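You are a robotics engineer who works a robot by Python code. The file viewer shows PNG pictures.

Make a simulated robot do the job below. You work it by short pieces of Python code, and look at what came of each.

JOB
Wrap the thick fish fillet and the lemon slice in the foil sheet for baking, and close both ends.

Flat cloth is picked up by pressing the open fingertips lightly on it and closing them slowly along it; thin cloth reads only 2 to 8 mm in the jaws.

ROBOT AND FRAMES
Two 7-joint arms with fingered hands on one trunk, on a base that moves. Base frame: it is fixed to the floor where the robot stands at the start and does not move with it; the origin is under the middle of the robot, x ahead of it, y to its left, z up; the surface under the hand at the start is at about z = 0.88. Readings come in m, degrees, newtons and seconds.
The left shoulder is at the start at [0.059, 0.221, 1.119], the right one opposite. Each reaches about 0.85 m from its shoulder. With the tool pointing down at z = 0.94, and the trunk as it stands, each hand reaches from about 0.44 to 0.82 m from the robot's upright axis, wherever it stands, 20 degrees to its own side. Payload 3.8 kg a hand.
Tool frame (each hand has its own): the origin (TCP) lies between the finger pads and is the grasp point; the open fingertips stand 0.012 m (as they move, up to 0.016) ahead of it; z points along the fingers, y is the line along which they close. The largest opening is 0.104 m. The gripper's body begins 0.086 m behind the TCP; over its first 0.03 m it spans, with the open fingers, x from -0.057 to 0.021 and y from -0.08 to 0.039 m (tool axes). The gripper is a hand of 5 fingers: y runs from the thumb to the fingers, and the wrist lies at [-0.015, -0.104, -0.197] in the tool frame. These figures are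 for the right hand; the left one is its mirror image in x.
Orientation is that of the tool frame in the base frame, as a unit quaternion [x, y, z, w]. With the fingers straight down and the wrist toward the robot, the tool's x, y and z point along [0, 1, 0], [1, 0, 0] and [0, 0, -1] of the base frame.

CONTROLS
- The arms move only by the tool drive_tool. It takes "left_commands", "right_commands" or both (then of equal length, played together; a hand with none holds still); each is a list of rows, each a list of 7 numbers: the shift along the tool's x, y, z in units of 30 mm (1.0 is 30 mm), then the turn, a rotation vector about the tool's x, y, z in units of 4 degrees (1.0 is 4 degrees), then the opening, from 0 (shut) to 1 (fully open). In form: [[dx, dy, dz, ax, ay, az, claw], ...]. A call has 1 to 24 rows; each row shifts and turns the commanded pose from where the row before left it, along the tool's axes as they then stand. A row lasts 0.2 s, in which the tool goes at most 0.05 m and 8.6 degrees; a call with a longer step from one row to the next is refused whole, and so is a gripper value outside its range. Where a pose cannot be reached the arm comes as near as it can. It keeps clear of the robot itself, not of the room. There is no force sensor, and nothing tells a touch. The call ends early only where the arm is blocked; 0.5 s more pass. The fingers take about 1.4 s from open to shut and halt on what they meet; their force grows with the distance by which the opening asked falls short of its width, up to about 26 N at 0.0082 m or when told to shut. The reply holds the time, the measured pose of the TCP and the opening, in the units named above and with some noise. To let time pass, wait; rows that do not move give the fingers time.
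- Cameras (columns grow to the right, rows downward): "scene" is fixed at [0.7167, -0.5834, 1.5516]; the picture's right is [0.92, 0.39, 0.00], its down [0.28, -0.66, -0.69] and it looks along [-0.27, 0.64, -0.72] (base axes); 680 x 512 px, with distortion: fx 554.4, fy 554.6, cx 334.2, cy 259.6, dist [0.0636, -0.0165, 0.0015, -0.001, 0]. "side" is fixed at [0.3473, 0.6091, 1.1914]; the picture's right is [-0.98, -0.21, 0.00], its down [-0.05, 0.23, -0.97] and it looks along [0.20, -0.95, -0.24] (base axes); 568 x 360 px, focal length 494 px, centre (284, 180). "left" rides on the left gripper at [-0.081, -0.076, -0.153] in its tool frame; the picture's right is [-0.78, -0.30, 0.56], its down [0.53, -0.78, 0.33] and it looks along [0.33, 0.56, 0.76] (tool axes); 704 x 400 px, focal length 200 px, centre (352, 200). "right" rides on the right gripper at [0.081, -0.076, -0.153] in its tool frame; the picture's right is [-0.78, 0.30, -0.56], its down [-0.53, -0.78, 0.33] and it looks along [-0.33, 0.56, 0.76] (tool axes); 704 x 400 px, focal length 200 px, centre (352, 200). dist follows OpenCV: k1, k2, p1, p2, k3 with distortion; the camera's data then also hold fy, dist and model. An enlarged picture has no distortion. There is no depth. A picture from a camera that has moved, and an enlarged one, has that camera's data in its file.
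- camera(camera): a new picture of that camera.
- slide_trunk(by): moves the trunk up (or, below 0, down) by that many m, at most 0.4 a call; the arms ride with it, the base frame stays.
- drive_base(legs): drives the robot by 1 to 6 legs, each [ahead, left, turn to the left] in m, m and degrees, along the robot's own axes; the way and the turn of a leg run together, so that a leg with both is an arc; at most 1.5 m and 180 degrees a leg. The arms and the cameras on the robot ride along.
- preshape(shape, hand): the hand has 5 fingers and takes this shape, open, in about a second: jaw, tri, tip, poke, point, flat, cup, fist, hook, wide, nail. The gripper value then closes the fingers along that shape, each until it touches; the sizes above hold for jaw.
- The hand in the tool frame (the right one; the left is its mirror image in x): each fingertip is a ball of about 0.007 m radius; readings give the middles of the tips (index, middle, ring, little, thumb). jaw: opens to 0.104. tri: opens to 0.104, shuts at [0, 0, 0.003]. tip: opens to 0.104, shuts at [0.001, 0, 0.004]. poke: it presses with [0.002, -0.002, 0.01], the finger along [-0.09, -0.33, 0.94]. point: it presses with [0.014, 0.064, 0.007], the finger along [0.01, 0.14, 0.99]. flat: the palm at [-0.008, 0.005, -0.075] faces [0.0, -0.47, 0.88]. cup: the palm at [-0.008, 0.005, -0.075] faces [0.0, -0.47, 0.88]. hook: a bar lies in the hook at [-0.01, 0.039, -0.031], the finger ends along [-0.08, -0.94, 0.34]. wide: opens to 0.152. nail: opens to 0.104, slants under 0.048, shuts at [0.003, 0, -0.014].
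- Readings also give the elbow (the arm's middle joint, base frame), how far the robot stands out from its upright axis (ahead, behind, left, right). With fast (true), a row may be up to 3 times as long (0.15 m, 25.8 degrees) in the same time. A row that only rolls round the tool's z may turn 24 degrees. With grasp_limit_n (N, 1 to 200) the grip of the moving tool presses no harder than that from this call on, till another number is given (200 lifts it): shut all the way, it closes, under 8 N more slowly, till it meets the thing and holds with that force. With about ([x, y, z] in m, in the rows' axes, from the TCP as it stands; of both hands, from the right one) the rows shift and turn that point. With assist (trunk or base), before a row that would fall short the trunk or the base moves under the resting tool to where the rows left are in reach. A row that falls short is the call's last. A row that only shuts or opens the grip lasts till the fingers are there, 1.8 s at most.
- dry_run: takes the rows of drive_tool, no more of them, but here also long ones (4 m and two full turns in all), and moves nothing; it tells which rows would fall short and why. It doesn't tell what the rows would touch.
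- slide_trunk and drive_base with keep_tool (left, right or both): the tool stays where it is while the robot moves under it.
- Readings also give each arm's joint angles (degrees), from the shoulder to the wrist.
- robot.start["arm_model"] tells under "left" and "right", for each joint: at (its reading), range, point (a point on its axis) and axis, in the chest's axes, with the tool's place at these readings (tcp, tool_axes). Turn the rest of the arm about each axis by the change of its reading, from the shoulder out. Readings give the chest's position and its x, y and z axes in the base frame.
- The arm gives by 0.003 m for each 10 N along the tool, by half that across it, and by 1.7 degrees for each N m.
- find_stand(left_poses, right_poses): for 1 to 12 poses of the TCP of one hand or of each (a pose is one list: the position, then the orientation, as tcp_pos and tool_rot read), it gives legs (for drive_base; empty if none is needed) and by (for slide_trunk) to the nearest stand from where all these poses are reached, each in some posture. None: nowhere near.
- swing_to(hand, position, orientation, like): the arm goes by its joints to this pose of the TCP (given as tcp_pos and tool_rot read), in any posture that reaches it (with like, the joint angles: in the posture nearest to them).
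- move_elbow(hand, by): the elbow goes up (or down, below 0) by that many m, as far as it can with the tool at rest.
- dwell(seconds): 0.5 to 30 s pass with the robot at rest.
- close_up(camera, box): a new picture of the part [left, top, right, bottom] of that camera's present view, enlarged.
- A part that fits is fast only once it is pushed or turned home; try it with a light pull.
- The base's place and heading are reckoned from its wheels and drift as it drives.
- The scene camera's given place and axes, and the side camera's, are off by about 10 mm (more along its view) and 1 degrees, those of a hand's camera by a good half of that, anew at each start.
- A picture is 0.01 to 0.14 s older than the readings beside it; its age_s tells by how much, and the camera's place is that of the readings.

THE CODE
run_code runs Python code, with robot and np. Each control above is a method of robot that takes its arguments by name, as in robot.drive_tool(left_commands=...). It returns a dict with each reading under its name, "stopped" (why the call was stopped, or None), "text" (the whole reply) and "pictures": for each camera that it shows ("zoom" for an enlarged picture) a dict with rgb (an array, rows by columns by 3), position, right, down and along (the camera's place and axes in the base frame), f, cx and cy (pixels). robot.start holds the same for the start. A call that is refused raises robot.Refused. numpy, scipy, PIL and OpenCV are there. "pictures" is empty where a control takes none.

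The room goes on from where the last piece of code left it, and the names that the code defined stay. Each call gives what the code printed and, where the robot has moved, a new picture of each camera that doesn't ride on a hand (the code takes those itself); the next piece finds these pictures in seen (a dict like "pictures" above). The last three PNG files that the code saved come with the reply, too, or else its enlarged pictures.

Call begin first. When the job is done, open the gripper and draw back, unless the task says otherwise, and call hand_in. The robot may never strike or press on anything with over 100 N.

Request:
begin()

```text
The code runs in /workdir/runs/start0.
time: 0.0
left_tcp_pos: [0.5559, 0.1694, 1.1098]
left_tool_rot: [0.707, 0.707, 0.001, 0.0]
left_opening: 0.1041
left_shape: jaw
left_fingertips: [[-0.0067, 0.0575, 0.0024], [0.0117, 0.0586, 0.0041], [0.0273, 0.0601, 0.0005], [0.0434, 0.0574, -0.0189], [0.0003, -0.0593, 0.0018]]
left_joint angles: [80.2, 28.6, -30.0, 102.4, 43.3, -115.2, 36.0]
left_elbow: [0.3193, 0.3475, 1.0544]
right_tcp_pos: [0.4007, -0.2523, 1.1382]
right_tool_rot: [0.707, 0.707, 0.0, 0.0]
right_opening: 0.1038
right_shape: jaw
right_fingertips: [[0.0061, 0.0577, 0.0028], [-0.0107, 0.0587, 0.0041], [-0.0276, 0.0591, 0.0], [-0.0429, 0.0569, -0.0185], [-0.0008, -0.0582, 0.0018]]
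right_joint angles: [18.4, 112.2, 29.1, 128.6, 104.6, -77.1, 47.7]
right_elbow: [0.0674, -0.4883, 1.2462]
trunk travel left (down, up): [-0.2, 0.256]
robot x, y, heading: [0.0004, -0.0014, -0.2]
stands out: [0.632, 0.316, 0.424, 0.564]
chest position: [0.0201, -0.0001, 1.1258]
chest axes: [[0.9851, 0.0, -0.1722], [0.0, 1.0, 0.0], [0.1722, 0.0, 0.9851]]
at 0 s; pictures: scene, side
```

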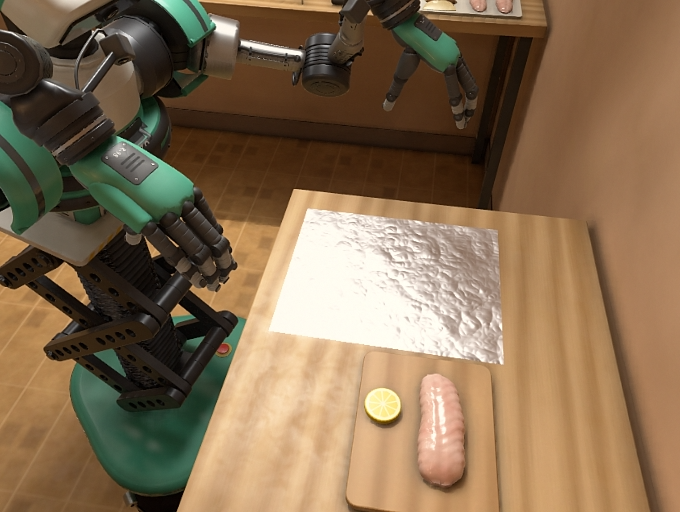

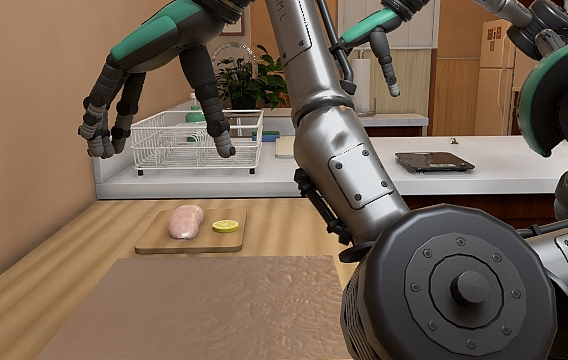

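```python
import numpy as np, cv2
from PIL import Image
print(robot.start.keys())
print(robot.start['arm_model'])
for k,v in robot.start['pictures'].items():
    print(k,{a:b for a,b in v.items() if a!='rgb'})
l=robot.camera(camera='left'); r=robot.camera(camera='right')
Image.fromarray(l['pictures']['left']['rgb']).save('l.png')
Image.fromarray(r['pictures']['right']['rgb']).save('r.png')
z=robot.close_up(camera='scene',box=[250,170,590,512])
print(z['text'])
Image.fromarray(z['pictures']['zoom']['rgb']).save('z.png')
```

```text
dict_keys(['stopped', 'text', 'time', 'left_tcp_pos', 'left_tool_rot', 'left_opening', 'left_shape', 'left_fingertips', 'left_joint angles', 'left_elbow', 'right_tcp_pos', 'right_tool_rot', 'right_opening', 'right_shape', 'right_fingertips', 'right_joint angles', 'right_elbow', 'trunk travel left (down, up)', 'robot x, y, heading', 'stands out', 'chest position', 'chest axes', 'pictures', 'arm_model'])
{'left': {'at': [80.16, 28.61, -30.04, 102.35, 43.33, -115.16, 35.97], 'range': [[-66.0, 170.0], [-23.0, 147.0], [-147.0, 147.0], [2.0, 144.0], [-164.0, 164.0], [-115.0, 115.0], [-172.0, 172.0]], 'point': [[0.0397, 0.1521, 0.0002], [0.0397, 0.2211, 0.0002], [0.1155, 0.2631, -0.0129], [0.3036, 0.348, -0.0195], [0.351, 0.3033, 0.0679], [0.3934, 0.1847, 0.252], [0.4336, 0.1847, 0.2144]], 'axis': [[0.0, -1.0, 0.0], [0.1707, 0.0, 0.9853], [-0.865, -0.4789, 0.1499], [0.3231, -0.76, -0.564], [-0.1901, 0.5317, -0.8254], [-0.4012, -0.8093, -0.429], [-0.7303, -0.0001, 0.6832]], 'slides': [False, False, False, False, False, False, False], 'tcp': [0.5302, 0.1697, 0.0756], 'tool_axes': [[-0.0001, 1.0, 0.0], [0.9851, 0.0001, 0.1721], [0.1721, 0.0, -0.9851]]}, 'right': {'at': [18.37, 112.15, 29.11, 128.58, 104.57, -77.11, 47.75], 'range': [[-66.0, 170.0], [-23.0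, 147.0], [-147.0, 147.0], [2.0, 144.0], [-164.0, 164.0], [-115.0, 115.0], [-172.0, 172.0]], 'point': [[0.0397, -0.152, 0.0002], [0.0397, -0.2211, 0.0002], [0.0293, -0.3022, 0.0316], [0.0253, -0.4861, 0.1255], [0.0993, -0.4285, 0.181], [0.2357, -0.2677, 0.2539], [0.2758, -0.2677, 0.2163]], 'axis': [[0.0, -1.0, 0.0], [-0.949, 0.0, -0.3154], [-0.1189, -0.9262, 0.3578], [-0.7169, 0.3294, 0.6145], [0.6112, 0.721, 0.3265], [0.505, -0.6729, 0.5406], [0.7304, -0.0005, -0.683]], 'slides': [False, False, False, False, False, False, False], 'tcp': [0.3725, -0.2527, 0.0776], 'tool_axes': [[0.0008, 1.0, 0.0001], [0.985, -0.0008, 0.1723], [0.1723, 0.0, -0.985]]}}
scene {'position': array([ 0.7167, -0.5834,  1.5516]), 'right': array([0.921 , 0.3896, 0.    ]), 'down': array([ 0.2811, -0.6645, -0.6925]), 'along': array([-0.2698,  0.6377, -0.7215]), 'f': 554.4, 'cx': 334.2, 'cy': 259.6, 'fy': 554.6, 'dist': array([ 0.0636, -0.0165,  0.0015, -0.001 ,  0.    ]), 'model': 'radial', 'age_s': 0.052}
right {'position': array([ 0.3241, -0.1715,  1.2892]), 'right': array([ 0.2951, -0.7766,  0.5566]), 'down': array([-0.7779, -0.5336, -0.332 ]), 'along': array([ 0.5549, -0.335 , -0.7615]), 'f': 200.0, 'cx': 352.0, 'cy': 200.0, 'age_s': 0.027}
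left {'position': array([0.4792, 0.0879, 1.2617]), 'right': array([-0.2964, -0.7758, -0.557 ]), 'down': array([-0.7772,  0.5349, -0.3314]), 'along': array([ 0.555 ,  0.3346, -0.7615]), 'f': 200.0, 'cx': 352.0, 'cy': 200.0, 'age_s': 0.05}
side {'position': array([0.3473, 0.6091, 1.1914]), 'right': array([-0.978 , -0.2084,  0.    ]), 'down': array([-0.0497,  0.2334, -0.9711]), 'along': array([ 0.2024, -0.9498, -0.2386]), 'f': 494.5, 'cx': 284.0, 'cy': 180.0, 'age_s': 0.052}
1.52 times; it has an f, cx and cy of its own
at 0 s; pictures: l.png, r.png, z.png
```

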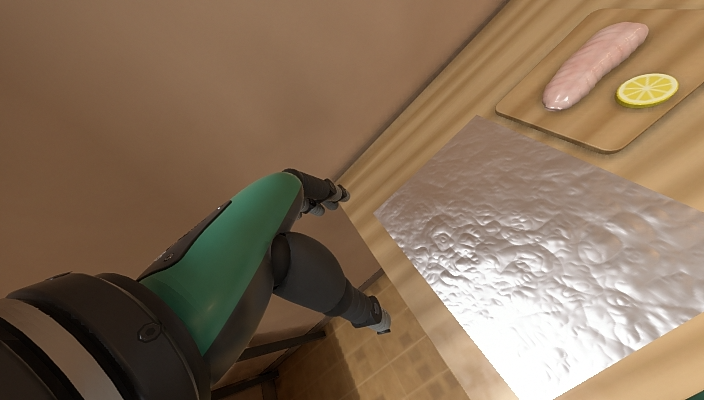

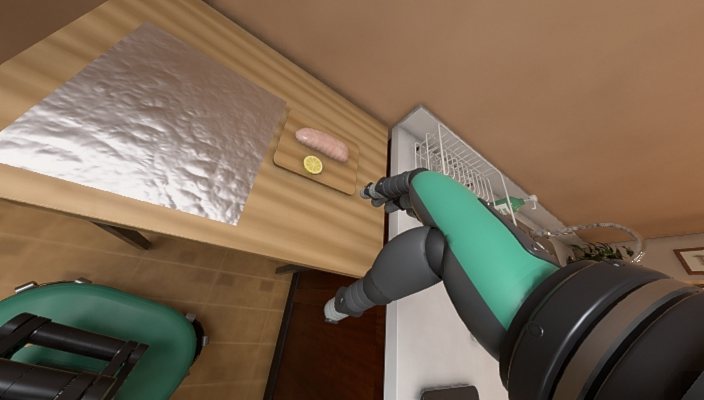

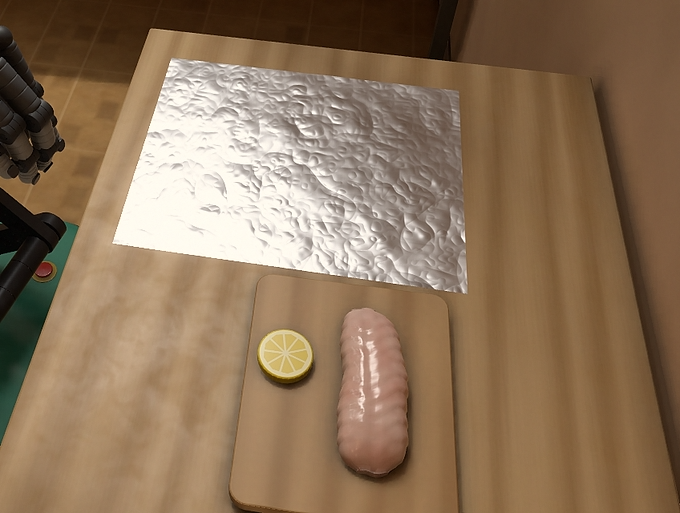

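```python
from scipy.spatial.transform import Rotation as Rot, Slerp
np.set_printoptions(precision=4,suppress=True,linewidth=150)
def ray(p,u,v):
    if 'dist' in p and p.get('dist') is not None and np.any(p['dist']):
        K=np.array([[p['f'],0,p['cx']],[0,p.get('fy',p['f']),p['cy']],[0,0,1.]])
        x,y=cv2.undistortPoints(np.array([[[u,v]]],float),K,np.array(p['dist']))[0,0]
    else:
        x=(u-p['cx'])/p['f']; y=(v-p['cy'])/p.get('fy',p['f'])
    d=np.array(p['along'])+x*np.array(p['right'])+y*np.array(p['down'])
    return np.array(p['position']),d/np.linalg.norm(d)
def onz(p,u,v,z):
    o,d=ray(p,u,v); return o+d*(z-o[2])/d[2]
def proj(p,X):
    X=np.atleast_2d(X)-np.array(p['position'])
    c=np.stack([X@p['right'],X@p['down'],X@p['along']],1)
    K=np.array([[p['f'],0,p['cx']],[0,p.get('fy',p['f']),p['cy']],[0,0,1.]])
    dist=np.array(p['dist']) if p.get('dist') is not None else np.zeros(5)
    return cv2.projectPoints(c,np.zeros(3),np.zeros(3),K,dist)[0][:,0]
def tri(obs):
    A=np.zeros((3,3));b=np.zeros(3)
    rs=[ray(*o) for o in obs]
    for o,d in rs:
        M=np.eye(3)-np.outer(d,d);A+=M;b+=M@o
    X=np.linalg.solve(A,b)
    return X,[round(float(np.linalg.norm(np.cross(X-o,d))),4) for o,d in rs]
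S=robot.start['pictures']['scene']; SD=robot.start['pictures']['side']
L=l['pictures']['left'];R=r['pictures']['right'];Z=z['pictures']['zoom']
print('near-left',tri([(S,307,209),(R,-3,131)]), onz(S,307,209,.88))
print('far-left',tri([(S,498,230),(L,373,212),(R,146,22)]),onz(S,498,230,.88))
print('far-right',tri([(S,503,364),(L,478,115),(R,287,102),(SD,118,259)]),onz(S,503,364,.88))
print('near-right',tri([(S,271,331),(R,237,225),(SD,332,256)]),onz(S,271,331,.88))
print('lemon',tri([(S,382.5,404),(L,647,88),(R,313,164),(SD,225.5,224)]))
print('fish ends',tri([(S,434,377),(L,554,104),(R,297,133)]),tri([(S,442,482),(L,644,26),(R,346,156)]))
for uv in [(294,189),(586,220),(182,511),(648,511)]: print(onz(S,*uv,.88))
for nm,cam,box in [('a','scene',[340,350,510,512]),('b','side',[120,190,270,270])]:
    zz=robot.close_up(camera=cam,box=box); globals()['Z'+nm]=zz['pictures']['zoom']
    Image.fromarray(zz['pictures']['zoom']['rgb']).save(nm+'.png')
```

```text
near-left (array([0.387 , 0.0928, 0.9147]), [0.0141, 0.0141]) [0.3692 0.1095 0.88  ]
far-left (array([0.7067, 0.2176, 0.8609]), [0.0058, 0.0061, 0.0059]) [0.7031 0.1893 0.88  ]
far-right (array([ 0.7684, -0.0732,  0.8695]), [0.004, 0.008, 0.0061, 0.0038]) [ 0.7649 -0.0849  0.88  ]
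near-right (array([ 0.4309, -0.1562,  0.8724]), [0.0021, 0.0013, 0.0021]) [ 0.4362 -0.1623  0.88  ]
lemon (array([ 0.6315, -0.2138,  0.8917]), [0.0034, 0.0075, 0.0042, 0.0041])
fish ends (array([ 0.6846, -0.1436,  0.8859]), [0.0046, 0.0036, 0.006]) (array([ 0.7242, -0.283 ,  0.8868]), [0.0048, 0.0107, 0.0067])
[0.322  0.1524 0.88  ]
[0.8406 0.2754 0.88  ]
[ 0.4604 -0.4288  0.88  ]
[ 0.9533 -0.2171  0.88  ]
at 0 s; pictures: a.png, b.png
```

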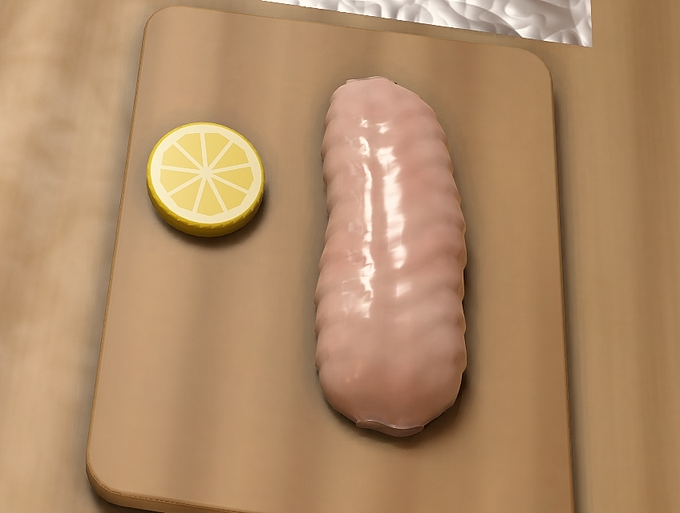

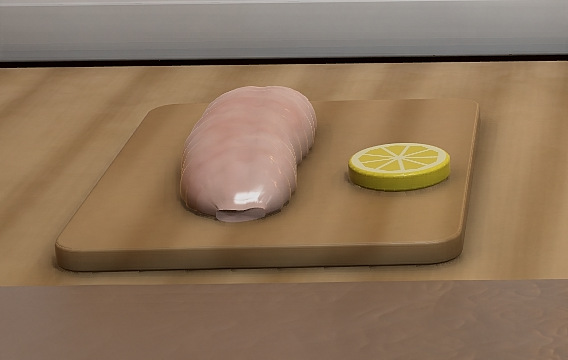

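```python
last=dict(robot.start)
CMD={h:(np.array(last[h+'_tcp_pos']),Rot.from_quat(last[h+'_tool_rot'])) for h in('left','right')}
GR={'left':1.0,'right':1.0}
def upd(res):
    for k,v in res.items():
        if k!='pictures': last[k]=v
    return res
def meas(h): return np.array(last[h+'_tcp_pos']),Rot.from_quat(last[h+'_tool_rot'])
def sync(h): CMD[h]=meas(h)
def tips(h):
    p,R=meas(h); return p+R.apply(np.array(last[h+'_fingertips']))
R0=Rot.from_matrix(np.array([[0,1,0],[1,0,0],[0,0,-1.]]).T)
TH=13.5
def ori(yaw=0,pitch=0,roll=0):
    # yaw rel. to table; pitch>0: fingers tilt toward +tool y (away from wrist); roll about tool y
    return Rot.from_euler('z',TH+yaw,degrees=True)*R0*Rot.from_euler('x',-pitch,degrees=True)*Rot.from_euler('y',roll,degrees=True)
def interp(h,wps,step=0.02,astep=6,n=None):
    p,R=CMD[h];g=GR[h];out=[]
    for w in wps:
        p1=np.array(w[0],float) if w[0] is not None else p
        R1=w[1] if len(w)>1 and w[1] is not None else R
        g1=w[2] if len(w)>2 and w[2] is not None else g
        rv=(R.inv()*R1).as_rotvec()
        k=w[3] if len(w)>3 else max(1,int(np.ceil(max(np.linalg.norm(p1-p)/step,np.degrees(np.linalg.norm(rv))/astep)-1e-6)))
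        for i in range(1,k+1):
            t=i/k; out.append((p+(p1-p)*t,R*Rot.from_rotvec(rv*t),g+(g1-g)*t))
        p,R,g=p1,R1,g1
    return out
def torows(start,poses):
    p,R=start;rows=[]
    for p1,R1,g in poses:
        rows.append([float(x) for x in (*(R.inv().apply(p1-p)/0.03),*(np.degrees((R.inv()*R1).as_rotvec())/4),np.clip(g,0,1))]);p,R=p1,R1
    return rows
def rep(h):
    p,R=meas(h);pc,Rc=CMD[h]
    print(h,'pos',p,'err mm',np.round((p-pc)*1000,1),'ang',np.round(np.degrees((R*Rc.inv()).as_rotvec()),1),'open',last[h+'_opening'])
def play(P,quiet=False,**kw):
    n=max(len(v) for v in P.values())
    for h in P: P[h]=P[h]+[P[h][-1]]*(n-len(P[h]))
    for i in range(0,n,24):
        a={h+'_commands':torows(CMD[h],P[h][i:i+24]) for h in P}
        res=upd(robot.drive_tool(**a,**kw))
        for h in P:
            e=P[h][i:i+24][-1];CMD[h]=(e[0],e[1]);GR[h]=e[2]
        if res['stopped']:
            print('STOPPED',res['stopped']);
            for h in P: rep(h);sync(h)
            return False
    if not quiet:
        for h in P: rep(h)
    return True
def go(h,*wps,step=0.02,astep=6,quiet=False,**kw): return play({h:interp(h,wps,step,astep)},quiet=quiet,**kw)
def dry(h,*wps,step=0.3,astep=45):
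    res=robot.dry_run(**{h+'_commands':torows(CMD[h],interp(h,wps,step,astep))}); print(res['text'])
def snap(cam,name=None,box=None):
    if box is None: p=robot.camera(camera=cam)['pictures'][cam]
    else: p=robot.close_up(camera=cam,box=[int(b) for b in box])['pictures']['zoom']
    if name: Image.fromarray(p['rgb']).save(name+'.png')
    return p
dry('right',([0.62,-0.27,1.06],ori()))
res=go('right',([0.62,-0.27,1.08],ori()),step=0.03)
print(last['text'])
R2=snap('right','r2')
```

```text
every row is in reach
right fingertips at the last pose, as now bent (base frame): [[0.675, -0.251, 1.057], [0.68, -0.268, 1.056], [0.684, -0.284, 1.06], [0.685, -0.299, 1.079], [0.562, -0.284, 1.058]]
right pos [ 0.6203 -0.2699  1.0788] err mm [ 0.3  0.1 -1.2] ang [ 0.2 -0.1 -0. ] open 0.1037
time: 2.2
left_tcp_pos: [0.5554, 0.1693, 1.11]
left_tool_rot: [0.707, 0.707, 0.001, 0.0]
left_opening: 0.1041
left_shape: jaw
left_fingertips: [[-0.0067, 0.0575, 0.0024], [0.0117, 0.0586, 0.0041], [0.0273, 0.0601, 0.0005], [0.0434, 0.0574, -0.0189], [0.0003, -0.0593, 0.0018]]
left_joint angles: [80.1, 28.6, -30.0, 102.4, 43.3, -115.2, 36.0]
left_elbow: [0.3193, 0.3475, 1.0544]
right_tcp_pos: [0.6203, -0.2699, 1.0788]
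right_tool_rot: [0.619, 0.785, 0.002, 0.0]
right_opening: 0.1037
right_shape: jaw
right_fingertips: [[0.0061, 0.0577, 0.0028], [-0.0107, 0.0587, 0.0041], [-0.0276, 0.0591, 0.0], [-0.0429, 0.0569, -0.0185], [-0.0008, -0.0582, 0.0018]]
right_joint angles: [-28.3, 134.2, 41.0, 85.3, 116.1, -50.5, 12.9]
right_elbow: [0.2096, -0.4188, 1.2757]
right joints allow a turn about the tool's z of: [80.0, -70.0]
trunk travel left (down, up): [-0.2, 0.256]
robot x, y, heading: [0.0004, -0.0014, -0.2]
stands out: [0.699, 0.316, 0.424, 0.495]
chest position: [0.0196, -0.0002, 1.1258]
chest axes: [[0.9852, 0.0, -0.1717], [0.0, 1.0, 0.0], [0.1717, -0.0001, 0.9852]]
at 2 s; pictures: scene, side, r2.png
```

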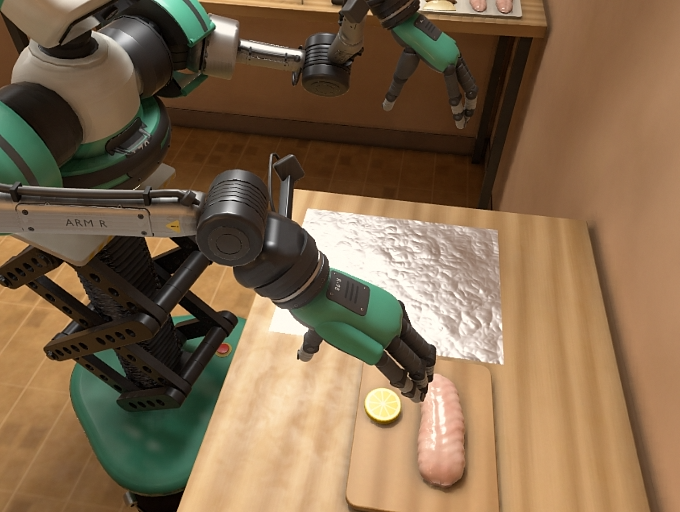

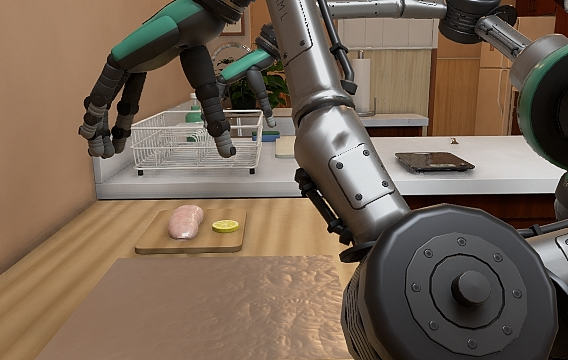

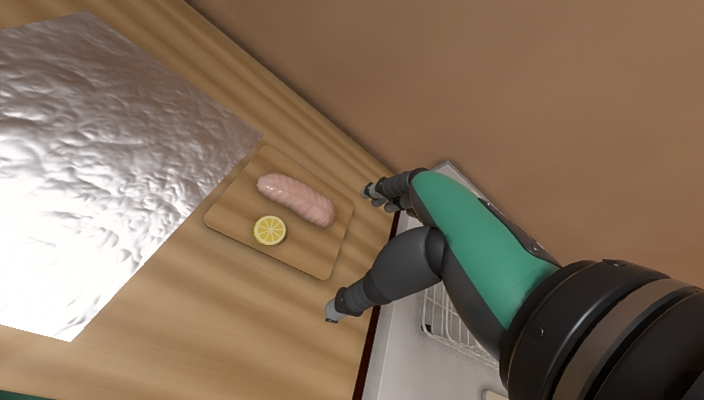

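```python
upd(robot.move_elbow(hand='left',by=0.2)); print(last['left_elbow'],last['left_joint angles'],last['stopped'])
go('right',([0.55,-0.15,1.02],ori(10)),step=0.03)
R3=snap('right','r3')
go('left',([0.56,0.22,1.05],ori(-15)),step=0.03)
L2=snap('left','l2')
print(last['left_elbow'],last['left_joint angles'])
```

```text
[0.2277, 0.4226, 1.2533] [140.2, 48.4, -108.5, 102.3, 88.9, -74.0, 53.8] None
right pos [ 0.5493 -0.1495  1.0209] err mm [-0.7  0.5  0.9] ang [-0.1 -0.1 -0.2] open 0.1037
left pos [0.5598 0.2213 1.0474] err mm [-0.2  1.3 -2.6] ang [-0.1  0.1  0. ] open 0.1041
[0.2056, 0.4569, 1.2183] [137.7, 57.7, -113.8, 107.1, 83.9, -67.1, 49.2]
at 7 s; pictures: scene, side, r3.png, l2.png
```

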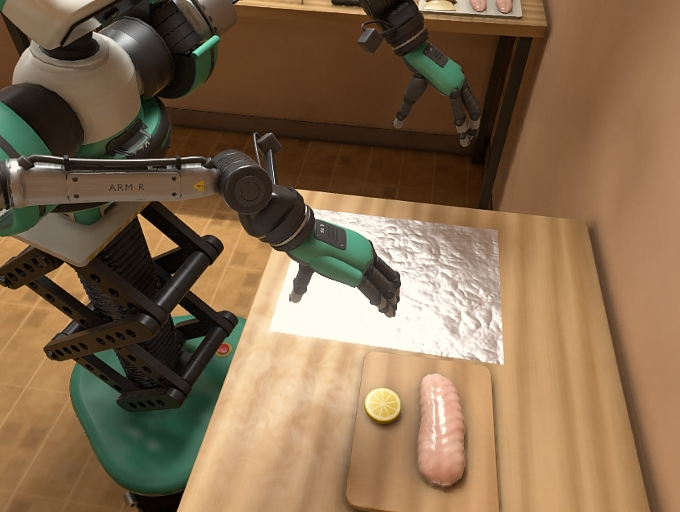

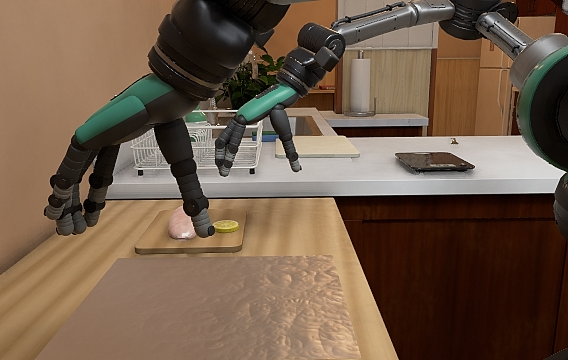

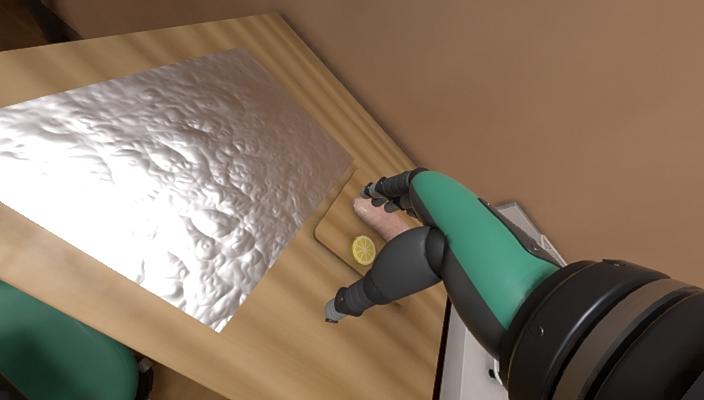

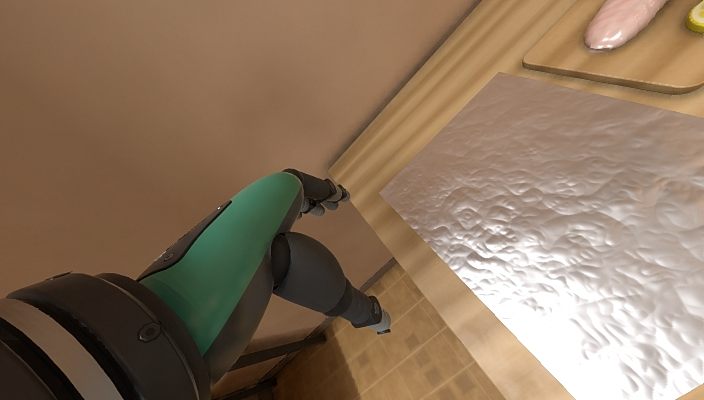

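```python
S3=seen['scene'];SD3=seen['side']
obs=[('S',S,'NL',307,209),('S',S,'FL',498,230),('S',S,'FR',503.5,364),('S',S,'NR',271,331),('S',S,'LE',382.5,404),('S',S,'TNL',294,189),('S',S,'TFL',586,220),
('D',SD3,'FR',118,259),('D',SD3,'NR',332,256),('D',SD3,'LE',225.5,224),
('L',L,'FL',373,212),('L',L,'FR',478,115),('L',L,'LE',647,88),('L',L,'TFL',334,180),
('L',L2,'FL',380,193),('L',L2,'FR',499,72),('L',L2,'TFL',328,171),
('R',R,'FL',146,22),('R',R,'FR',287,102),('R',R,'NR',237,225),('R',R,'LE',313,164),
('R',R2,'FL',88,11),('R',R2,'FR',263,134),('R',R2,'NR',71,342),('R',R2,'LE',269,230),
('R',R3,'FL',243,46),('R',R3,'FR',354,159),('R',R3,'NR',219,333),('R',R3,'LE',363,249),('R',R3,'TFL',277,12)]
def montage(items,name,w=12,s=6,cols=8):
    tiles=[]
    for p,u,v,lab in items:
        M=np.array([[s,0,-s*u+w*s],[0,s,-s*v+w*s]],float)
        t=cv2.warpAffine(p['rgb'],M,(2*w*s,2*w*s),flags=cv2.INTER_CUBIC)
        cv2.drawMarker(t,(w*s,w*s),(255,0,0),cv2.MARKER_CROSS,12,1);cv2.putText(t,lab,(2,12),0,.45,(0,0,255),1);tiles.append(t)
    while len(tiles)%cols: tiles.append(np.zeros_like(tiles[0]))
    Image.fromarray(np.vstack([np.hstack(tiles[i:i+cols]) for i in range(0,len(tiles),cols)])).save(name+'.png')
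montage([(o[1],o[3],o[4],f'{i}{o[0]}{o[2]}') for i,o in enumerate(obs)],'m')
tr=tips('right');tl=tips('left')
for cam,P in (('scene',S3),('side',SD3)):
    print(cam,proj(P,tr),proj(P,tl))
montage([(P,*proj(P,t)[0],f'{n}') for P in (S3,SD3) for n,t in (('rth',tr[4]),('rin',tr[0]),('lth',tl[4]),('lin',tl[0]))]+[(R3,*proj(R3,tr[4])[0],'R th'),(R3,*proj(R3,tr[0])[0],'R in'),(L2,*proj(L2,tl[4])[0],'L th'),(L2,*proj(L2,tl[0])[0],'L in')],'m2',w=25,s=5,cols=4)
```

```text
scene [[390.8738 283.8056]
 [392.6563 294.5095]
 [394.3509 302.8519]
 [394.7669 302.9661]
 [300.1784 288.049 ]] [[469.5107 131.8177]
 [472.9504 127.074 ]
 [476.7225 120.5479]
 [479.8949 104.8432]
 [402.5038 113.3522]]
side [[224.212  171.0556]
 [222.766  169.6329]
 [221.6429 165.0517]
 [221.941  152.3425]
 [294.3216 166.6105]] [[ 91.4093 218.6663]
 [ 78.3376 226.5895]
 [ 65.2877 228.3022]
 [ 53.0677 212.828 ]
 [204.6182 230.0912]]
at 7 s; pictures: m.png, m2.png
```

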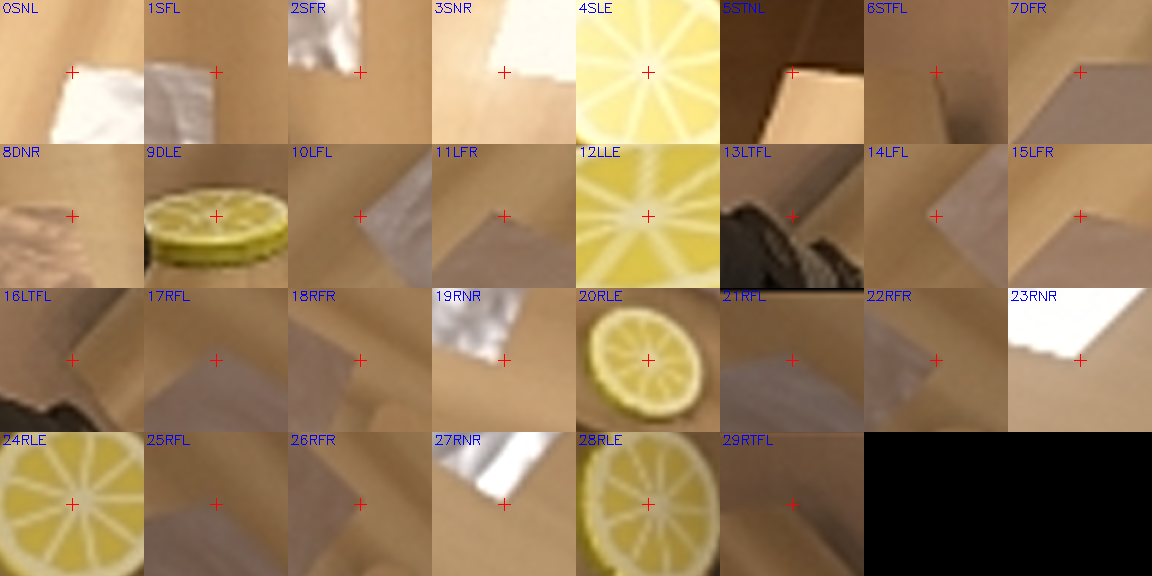

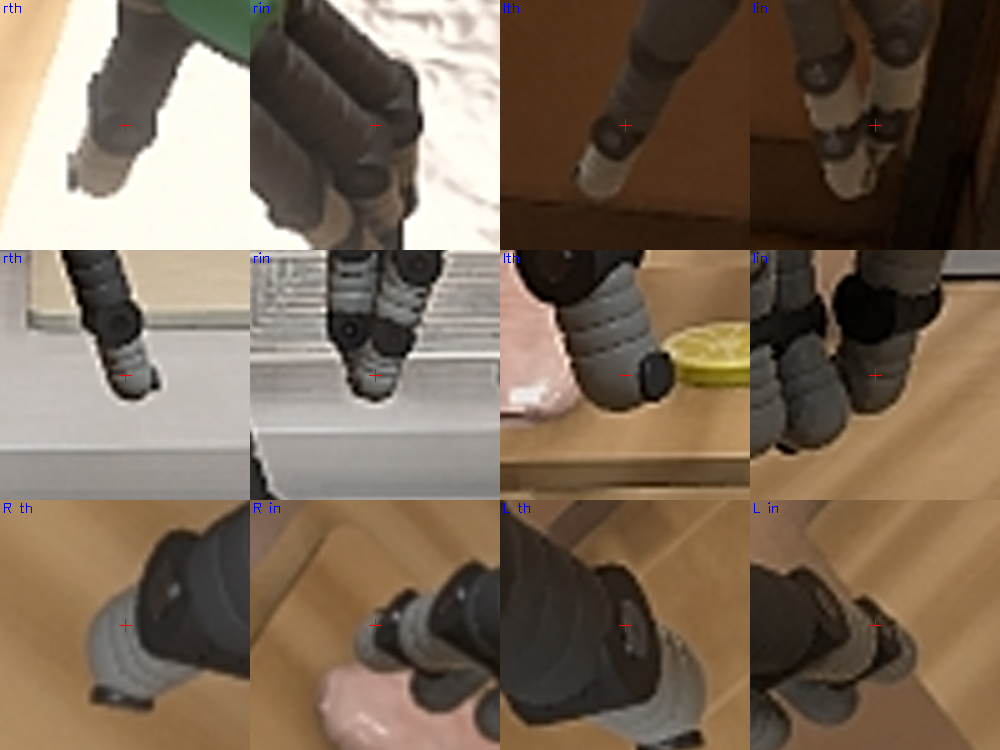

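```python
from scipy.optimize import least_squares
corr={0:(-.8,-.7),1:(-.3,-.3),2:(0,0),3:(-2,0),4:(-.3,-.2),5:(-.7,-.8),6:(-.5,-.5),7:(-1,-1),8:(0,-1),9:(0,0),10:(0,0),11:(-1,-.7),12:(-.5,0),14:(-1,0),15:(0,-.3),16:(0,0),17:(0,-1.5),18:(-.5,-.3),19:(-.7,.3),20:(-.3,.3),21:(-1,0),22:(0,0),23:(0,0),24:(1.5,-1),25:(-.5,0),26:(0,0),27:(0,-.5),28:(.5,-.3),29:(-1,1)}
O=[(o[0],o[1],o[2],o[3]+corr[i][0],o[4]+corr[i][1]) for i,o in enumerate(obs) if i in corr]
K=[]
for c,P,t,d in [('S',S3,tr[4],(-4.6,9.6)),('S',S3,tl[4],(-5,10.4)),('D',SD3,tr[4],(1.4,.6)),('D',SD3,tr[0],(0,1)),('D',SD3,tl[4],(-1.4,-.6)),('D',SD3,tl[0],(0,1.6)),('R',R3,tr[4],(.4,7)),('R',R3,tr[0],(.6,4.6)),('L',L2,tl[4],(8.4,12)),('L',L2,tl[0],(3.6,6))]:
    K.append((c,P,t,proj(P,t)[0]+d))
def adj(p,x):
    B=np.array([p['right'],p['down'],p['along']]).T
    q=dict(p);q['position']=np.array(p['position'])+B@x[:3]
    B2=B@Rot.from_rotvec(x[3:]).as_matrix();q['right'],q['down'],q['along']=B2.T
    return q
names=['NL','FL','FR','NR','LE','TNL','TFL'];cams='SDLR'
X0=np.array([[.37,.11],[.70,.2],[.77,-.08],[.43,-.16],[.63,-.21],[.32,.15],[.84,.28]])
def unpack(x):
    C={c:x[6*i:6*i+6] for i,c in enumerate(cams)};xy=x[24:38].reshape(-1,2);zt,zl=x[38:40]
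    return C,{n:np.array([*xy[i],zl if n=='LE' else zt-(.001 if n[0]=='T' else 0)]) for i,n in enumerate(names)}
def resid(x):
    C,X=unpack(x);r=[]
    for c,P,n,u,v in O: r+=list((proj(adj(P,C[c]),X[n])[0]-(u,v))/0.8)
    for c,P,t,uv in K: r+=list((proj(adj(P,C[c]),t)[0]-uv)/1.5)
    for c in cams:
        s=1 if c in 'SD' else .55
        r+=list(C[c][:3]/(.008*s))+list(C[c][3:]/np.radians(.8*s))
    return np.array(r)
sol=least_squares(resid,np.r_[np.zeros(24),X0.ravel(),.875,.895],x_scale=0.01)
C,X=unpack(sol.x);print(np.round(sol.fun,1));print(C);print(X)
cov=np.linalg.inv(sol.jac.T@sol.jac);print(np.sqrt(np.diag(cov))[24:])
for a,b in [('NL','FL'),('NR','FR'),('NR','NL'),('FR','FL'),('TNL','TFL')]:
    d=X[b]-X[a];print(a,b,np.linalg.norm(d),np.degrees(np.arctan2(d[1],d[0])))
```

```text
[-0.  -0.  -0.  -0.1  0.1 -0.1 -0.6  0.1  0.7 -0.3 -0.   0.   0.3  0.7  0.1 -0.1 -0.  -0.2 -0.6  0.1  0.4  0.  -0.3 -0.2 -0.2 -0.2  0.1 -0.6  0.1
 -0.2  0.5 -0.  -0.2  0.4 -0.6  0.5 -0.3  0.6  0.2  0.4  0.3 -0.5  0.   0.3  0.2 -1.5 -0.9  0.2 -0.5 -0.3  0.2 -0.5 -0.5  0.9  0.5  1.3 -0.5 -0.6
 -0.3  0.1 -0.5 -0.4 -0.1  0.   0.8  0.1  0.4  0.5 -0.2 -0.3  1.2 -0.9  0.3  0.4 -1.1  0.   0.5  0.8  0.5 -1.1 -1.   0.4  0.3  0.1  0.6  0.3  0.1
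  0.3 -0.6  0.5 -1.4 -1.2  0.6  1.5  0.7 -0.7 -0.  -1.  -0.6  0.8 -0.7  0.8]
{'S': array([ 0.0039, -0.0086, -0.0083,  0.0057,  0.0044,  0.002 ]), 'D': array([ 0.0046,  0.0023,  0.001 ,  0.0043, -0.0084,  0.0076]), 'L': array([-0.0061, -0.0054,  0.0024,  0.0116,  0.0058, -0.0053]), 'R': array([-0.0001, -0.0044, -0.0025,  0.006 , -0.0057,  0.0059])}
{'NL': array([0.3647, 0.1354, 0.88  ]), 'FL': array([0.7085, 0.2155, 0.88  ]), 'FR': array([ 0.7719, -0.0674,  0.88  ]), 'NR': array([ 0.4315, -0.1472,  0.88  ]), 'LE': array([ 0.6349, -0.2071,  0.9001]), 'TNL': array([0.3156, 0.1815, 0.879 ]), 'TFL': array([0.8505, 0.3038, 0.879 ])}
[0.0025 0.0032 0.0015 0.0015 0.0015 0.0012 0.001  0.0011 0.0012 0.0011 0.0029 0.0037 0.0024 0.0022 0.0014 0.0016]
NL FL 0.35303749434277687 13.119752786136498
NR FR 0.3496667893999718 13.206156264057705
NR NL 0.2904274291700678 103.30241199657958
FR FL 0.289908959404965 102.63648916374464
TNL TFL 0.5486428688085885 12.882960679164757
at 7 s; pictures: none, as the robot has not moved
```

```python
print(Z['along'],S['along'],Z['f'],Z['cx'],Z['cy'])
TH=13.0
ORG=np.mean([X[n] for n in ('NL','FL','FR','NR')],0);ORG[2]=0.879
RT=Rot.from_euler('z',TH,degrees=True)
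def W(a,b,c): return ORG+RT.apply([a,b,c])
def T(p): return RT.inv().apply(np.array(p)-ORG)
CK={'scene':'S','side':'D','left':'L','right':'R'}
def snap(cam,name=None,box=None):
    if box is None: p=robot.camera(camera=cam)['pictures'][cam]
    else: p=robot.close_up(camera=cam,box=[int(b) for b in box])['pictures']['zoom']
    if name: Image.fromarray(p['rgb']).save(name+'.png')
    return adj(p,C[CK[cam]])
def ortho(p,name,a0,a1,b0,b1,h=0,res=0.0005,grid=0.02):
    # picture up = +a (away), left = +b
    aa=np.arange(a1,a0,-res);bb=np.arange(b1,b0,-res)
    A,B=np.meshgrid(aa,bb,indexing='ij')
    P=ORG+RT.apply(np.stack([A.ravel(),B.ravel(),np.full(A.size,h)],1))
    uv=proj(p,P).reshape(*A.shape,2).astype(np.float32)
    im=cv2.remap(p['rgb'],uv[...,0],uv[...,1],cv2.INTER_CUBIC)
    ov=im.copy()
    for a in np.arange(np.ceil(a0/grid)*grid,a1,grid):
        y=int(round((a1-a)/res));cv2.line(ov,(0,y),(im.shape[1],y),(0,120,255),1)
    for b in np.arange(np.ceil(b0/grid)*grid,b1,grid):
        x=int(round((b1-b)/res));cv2.line(ov,(x,0),(x,im.shape[0]),(0,120,255),1)
    im=cv2.addWeighted(im,.7,ov,.3,0)
    for a in np.arange(np.ceil(a0/grid)*grid,a1,grid): cv2.putText(im,'%d'%round(a*1000),(0,int((a1-a)/res)-2),0,.35,(0,0,255),1)
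    for b in np.arange(np.ceil(b0/grid)*grid,b1,grid): cv2.putText(im,'%d'%round(b*1000),(int((b1-b)/res)-10,10),0,.35,(0,0,255),1)
    if name: Image.fromarray(im).save(name+'.png')
    return im
def rep(h):
    p,R=meas(h);pc,Rc=CMD[h]
    print(h,'T pos',T(p),'err mm',np.round(RT.inv().apply(p-pc)*1000,1),'ang',np.round(np.degrees(RT.inv().apply((R*Rc.inv()).as_rotvec())),1),'open',last[h+'_opening'])
for n in X: print(n,T(X[n]))
go('right',(W(-0.03,-0.30,0.14),ori(0)),step=0.03)
p=snap('right','r4',box=[180,90,420,300])
ortho(p,'o1',-0.06,0.18,-0.40,-0.12,h=0.022)
ortho(adj(Za,C['S']),'o2',-0.06,0.18,-0.40,-0.12,h=0.022);
```

```text
[-0.2698  0.6377 -0.7215] [-0.2698  0.6377 -0.7215] 842.1 211.7 135.7
NL [-0.1764  0.1447  0.001 ]
FL [0.1766 0.1455 0.001 ]
FR [ 0.1748 -0.1445  0.001 ]
NR [-0.1749 -0.1457  0.001 ]
LE [ 0.0098 -0.2498  0.0211]
TNL [-0.2139  0.2007 -0.    ]
TFL [ 0.3348  0.1996 -0.    ]
right T pos [-0.0303 -0.2995  0.139 ] err mm [-0.3  0.5 -1. ] ang [ 0.1  0.1 -0.1] open 0.1037
at 9 s; pictures: scene, side, r4.png, o1.png, o2.png
```

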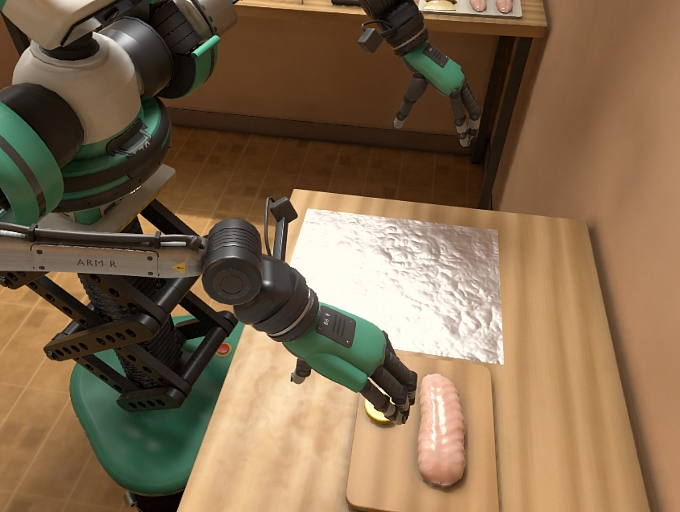

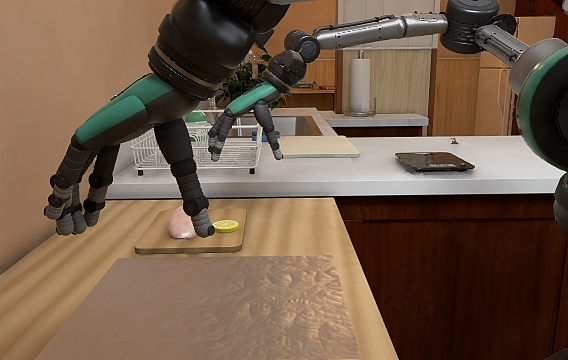

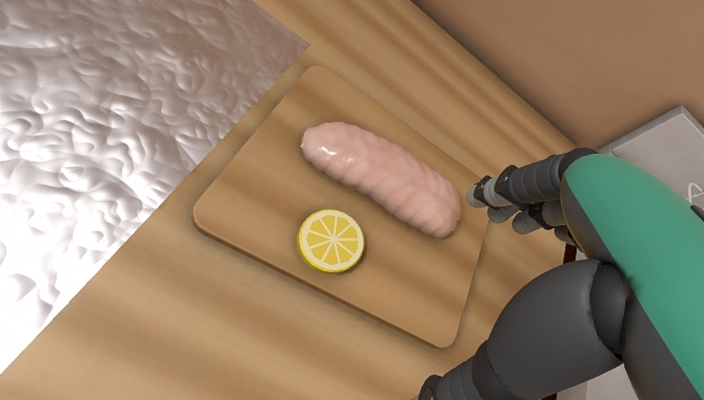

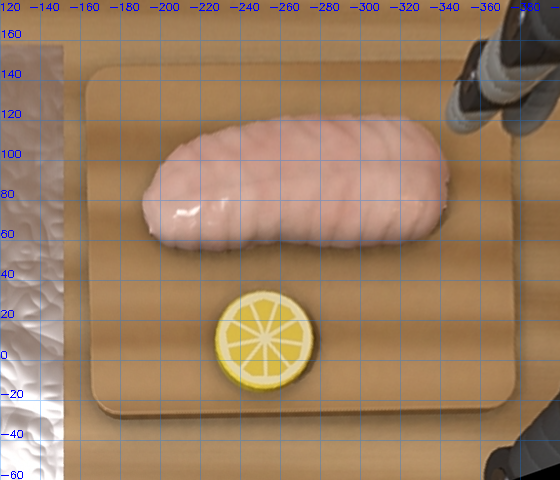

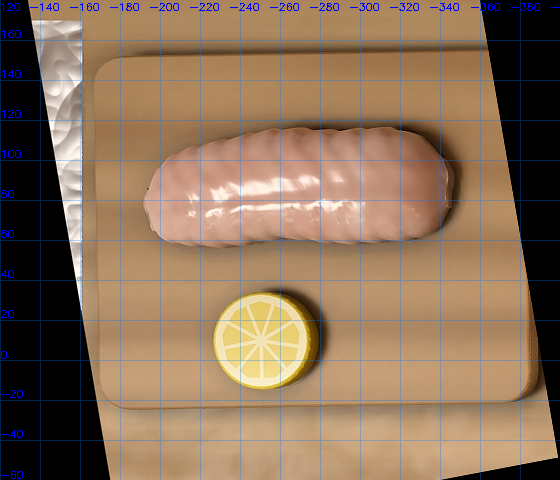

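```python
def reach(h,a,b,c,R):
    res=robot.dry_run(**{h+'_commands':torows(CMD[h],interp(h,[(W(a,b,0.12),R),(W(a,b,c),R)],0.2,30))})
    print(h,(a,b,c),'|',res['text'].split('fingertips')[0][:330].replace('\n',' '))
for a,b,y in [(0.086,-0.27,3),(0,0,90),(0,-0.14,90),(0,0.06,90),(-0.13,0,90),(0.13,0,90),(-0.16,0,0),(0.16,0,0),(-0.16,-0.1,0)]:
    print('yaw',y,end=' ');reach('right',a,b,0.02,ori(y))
for a,b,y in [(0,0,-90),(0,0.14,-90),(0,-0.06,-90),(-0.13,0,-90),(0.13,0,-90),(-0.16,0.1,0),(0.16,0.1,0)]:
    print('yaw',y,end=' ');reach('left',a,b,0.02,ori(y))
for g in (0.72,0.55,0.4,0.2,0.0,0.72):
    go('right',(None,None,g,1),(None,None,g,2),quiet=True);print(g,last['right_opening'],last['right_fingertips'])
```

```text
yaw 3 right (0.086, -0.27, 0.02) | every row is in reach right 
yaw 90 right (0, 0, 0.02) | right hand would fall short: row 3, 4 (row 3: joint 1, 2 at its end (1 is at the shoulder); short by 0.082 m and 24.0 degrees; another posture of the arm reaches the last pose; with assist the robot looks for a place from which the rows are in reach) right 
yaw 90 right (0, -0.14, 0.02) | right hand would fall short: row 3, 4 (row 3: joint 1, 2 at its end (1 is at the shoulder); short by 0.023 m and 13.0 degrees; another posture of the arm reaches the last pose; with assist the robot looks for a place from which the rows are in reach) right 
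yaw 90 right (0, 0.06, 0.02) | right hand would fall short: row 3, 4 (row 3: joint 1, 2 at its end (1 is at the shoulder); short by 0.122 m and 30.0 degrees; another posture of the arm reaches the last pose; with assist the robot looks for a place from which the rows are in reach) right 
yaw 90 right (-0.13, 0, 0.02) | every row is in reach right 
yaw 90 right (0.13, 0, 0.02) | right hand would fall short: row 2, 3, 4 (row 2: joint 1, 2 at its end (1 is at the shoulder); short by 0.066 m and 17.0 degrees; no clear posture reaches the last pose from here; it does with the base 0.1 m ahead and 0.0 to the left and the trunk moved by -0.15; with assist the robot looks for a place from which the rows are in
yaw 0 right (-0.16, 0, 0.02) | every row is in reach right 
yaw 0 right (0.16, 0, 0.02) | right hand would fall short: row 1, 2, 3 (row 1: joint 1, 2 at its end (1 is at the shoulder); short by 0.01 m and 0.0 degrees; another posture of the arm reaches the last pose; with assist the robot looks for a place from which the rows are in reach) right 
yaw 0 right (-0.16, -0.1, 0.02) | every row is in reach right 
yaw -90 left (0, 0, 0.02) | every row is in reach left 
yaw -90 left (0, 0.14, 0.02) | every row is in reach left 
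yaw -90 left (0, -0.06, 0.02) | every row is in reach left 
yaw -90 left (-0.13, 0, 0.02) | every row is in reach left 
yaw -90 left (0.13, 0, 0.02) | left hand would fall short: row 3, 4 (row 3: the arm is stretched; short by 0.008 m and 3.0 degrees; the last pose is in reach with the trunk moved by -0.05 m; with assist the robot looks for a place from which the rows are in reach) left 
yaw 0 left (-0.16, 0.1, 0.02) | every row is in reach left 
yaw 0 left (0.16, 0.1, 0.02) | every row is in reach left 
0.72 0.0759 [[0.0054, 0.0446, 0.0037], [-0.011, 0.0438, 0.0035], [-0.027, 0.0452, 0.0004], [-0.0416, 0.0456, -0.0143], [-0.0002, -0.0446, 0.0036]]
0.55 0.0574 [[0.0063, 0.0354, 0.0047], [-0.011, 0.0359, 0.0034], [-0.0268, 0.036, 0.0002], [-0.0418, 0.0373, -0.0124], [-0.0001, -0.0373, 0.0029]]
0.4 0.042 [[0.0059, 0.0271, 0.0031], [-0.0108, 0.0276, 0.004], [-0.0265, 0.0288, 0.0001], [-0.0413, 0.0295, -0.0118], [0.0005, -0.029, 0.0035]]
0.2 0.021 [[0.0063, 0.0179, 0.0044], [-0.011, 0.017, 0.0048], [-0.0268, 0.0182, -0.0001], [-0.0421, 0.02, -0.0125], [0.0005, -0.0177, 0.0033]]
0.0 0.0 [[0.0088, -0.0004, 0.0036], [-0.011, 0.0017, 0.0031], [-0.0272, 0.0045, 0.0013], [-0.0435, 0.0064, -0.0121], [-0.0004, 0.0025, -0.0008]]
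0.72 0.0737 [[0.0058, 0.0439, 0.004], [-0.0105, 0.0452, 0.0041], [-0.0276, 0.045, 0.0007], [-0.0428, 0.0462, -0.0141], [0.0, -0.0444, 0.0029]]
at 18 s; pictures: scene, side
```

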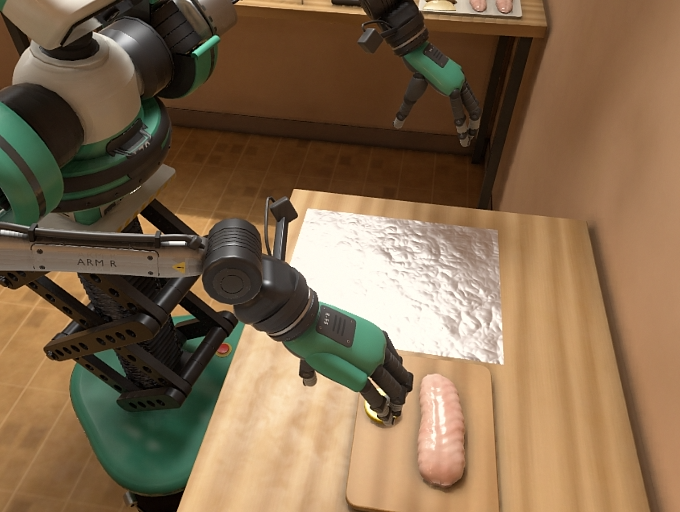

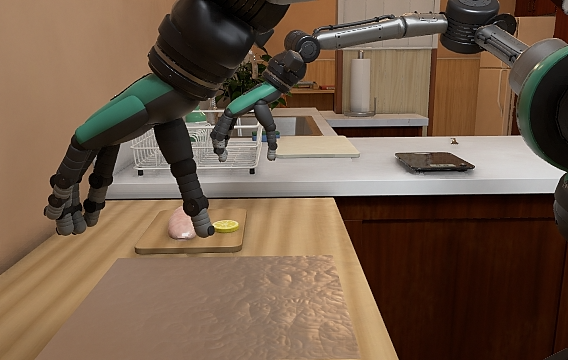

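```python
AM=robot.start['arm_model']
def fk(h,q,full=False):
    m=AM[h];Rr=np.eye(3);t=np.zeros(3);pts=[]
    for i in range(7):
        p=np.array(m['point'][i]);pts.append(Rr@p+t)
        Ri=Rot.from_rotvec(np.array(m['axis'][i])*np.radians(q[i]-m['at'][i])).as_matrix()
        t=Rr@(p-Ri@p)+t;Rr=Rr@Ri
    Cx=np.array(last['chest axes']).T;cp=np.array(last['chest position'])
    P=cp+Cx@(Rr@np.array(m['tcp'])+t);M=Cx@Rr@np.array(m['tool_axes']).T
    if full: return P,Rot.from_matrix(M),[cp+Cx@x for x in pts]
    return P,Rot.from_matrix(M)
for h in ('left','right'):
    P,M=fk(h,last[h+'_joint angles']);print(P-meas(h)[0],np.degrees((M*meas(h)[1].inv()).magnitude()))
def ik(h,P,M,q0,w=0.0005):
    rg=np.array(AM[h]['range']);q0=np.clip(q0,rg[:,0]+1,rg[:,1]-1)
    def f(q):
        p,m=fk(h,q);return np.r_[(p-P)*10,(m*M.inv()).as_rotvec(),w*np.radians(q-q0)]
    s=least_squares(f,q0,bounds=(rg[:,0],rg[:,1]),max_nfev=60)
    return s.x,np.linalg.norm(s.fun[:3])*100,np.degrees(np.linalg.norm(s.fun[3:6]))
for a,b,c,y in [(0.086,-0.27,.12,3),(0.086,-0.27,.02,3),(0,0,.02,90),(0,-0.14,.02,90),(0,0.06,.02,90),(-0.13,0,.02,90),(0.13,0,.02,90),(-0.16,0,.02,0),(0.16,0,.02,0),(0,0,.02,45)]:
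    q,e,ea=ik('right',W(a,b,c),ori(y),np.array([110,55,-80,90,85,-65,45.]))
    print((a,b,c,y),np.round(q),round(e,1),round(ea,1),fk('right',q,True)[2][3])
print(last['right_joint angles'],last['left_joint angles'])
```

```text
[-0.0001 -0.001  -0.0003] 0.12010385088579507
[ 0.    -0.001  0.001] 0.15476622249381602
(0.086, -0.27, 0.12, 3) [105.  35. -84.  61.  82. -63.  11.] 0.0 0.0 [ 0.3135 -0.3671  1.1415]
(0.086, -0.27, 0.02, 3) [ 94.  37. -84.  63.  77. -54.  13.] 0.0 0.0 [ 0.3106 -0.3724  1.0965]
(0, 0, 0.02, 90) [ 94.  15. -83.  58. 115. -74. -64.] 0.0 0.0 [ 0.3485 -0.2678  1.0918]
(0, -0.14, 0.02, 90) [ 93.  26. -80.  54. 117. -83. -78.] 0.0 0.0 [ 0.3335 -0.3238  1.09  ]
(0, 0.06, 0.02, 90) [ 94.   7. -83.  56. 113. -71. -60.] 0.0 0.0 [ 0.352  -0.2292  1.0912]
(-0.13, 0, 0.02, 90) [ 89.  37. -81. 101. 107. -66. -44.] 0.0 0.0 [ 0.3076 -0.3729  1.0749]
(0.13, 0, 0.02, 90) [ 97. -10. -84.  11. 119. -68. -87.] 13.4 16.5 [ 0.342  -0.1417  1.1054]
(-0.16, 0, 0.02, 0) [101.  36. -95. 131.  51. -82.  86.] 0.0 0.0 [ 0.3138 -0.3685  1.1197]
(0.16, 0, 0.02, 0) [ 98. -14. -91.  19.  75. -54.  25.] 0.0 0.0 [ 0.3355 -0.1214  1.1076]
(0, 0, 0.02, 45) [ 95.  27. -87.  86.  85. -53.   1.] 0.0 0.0 [ 0.3324 -0.3284  1.0971]
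[-30.2, 130.2, 38.9, 94.0, 106.9, -44.7, 20.8] [137.7, 57.7, -113.8, 107.1, 83.9, -67.2, 49.3]
at 18 s; pictures: none, as the robot has not moved
```

```python
go('right',(W(-0.03,-0.28,0.16),ori(0)))
upd(robot.move_elbow(hand='right',by=-0.10)); print(last['right_elbow'],last['right_joint angles'],last['stopped']);rep('right')
```

```text
right T pos [-0.0315 -0.2797  0.1595] err mm [-1.5  0.3 -0.5] ang [ 0.1  0.1 -0.1] open 0.0737
[0.2273, -0.4557, 1.1733] [-62.7, 121.5, 86.3, 94.8, 84.7, -66.5, 25.8] None
right T pos [-0.0323 -0.2808  0.1593] err mm [-2.3 -0.8 -0.7] ang [ 0.1 -0.1 -0.1] open 0.0737
at 21 s; pictures: scene, side
```

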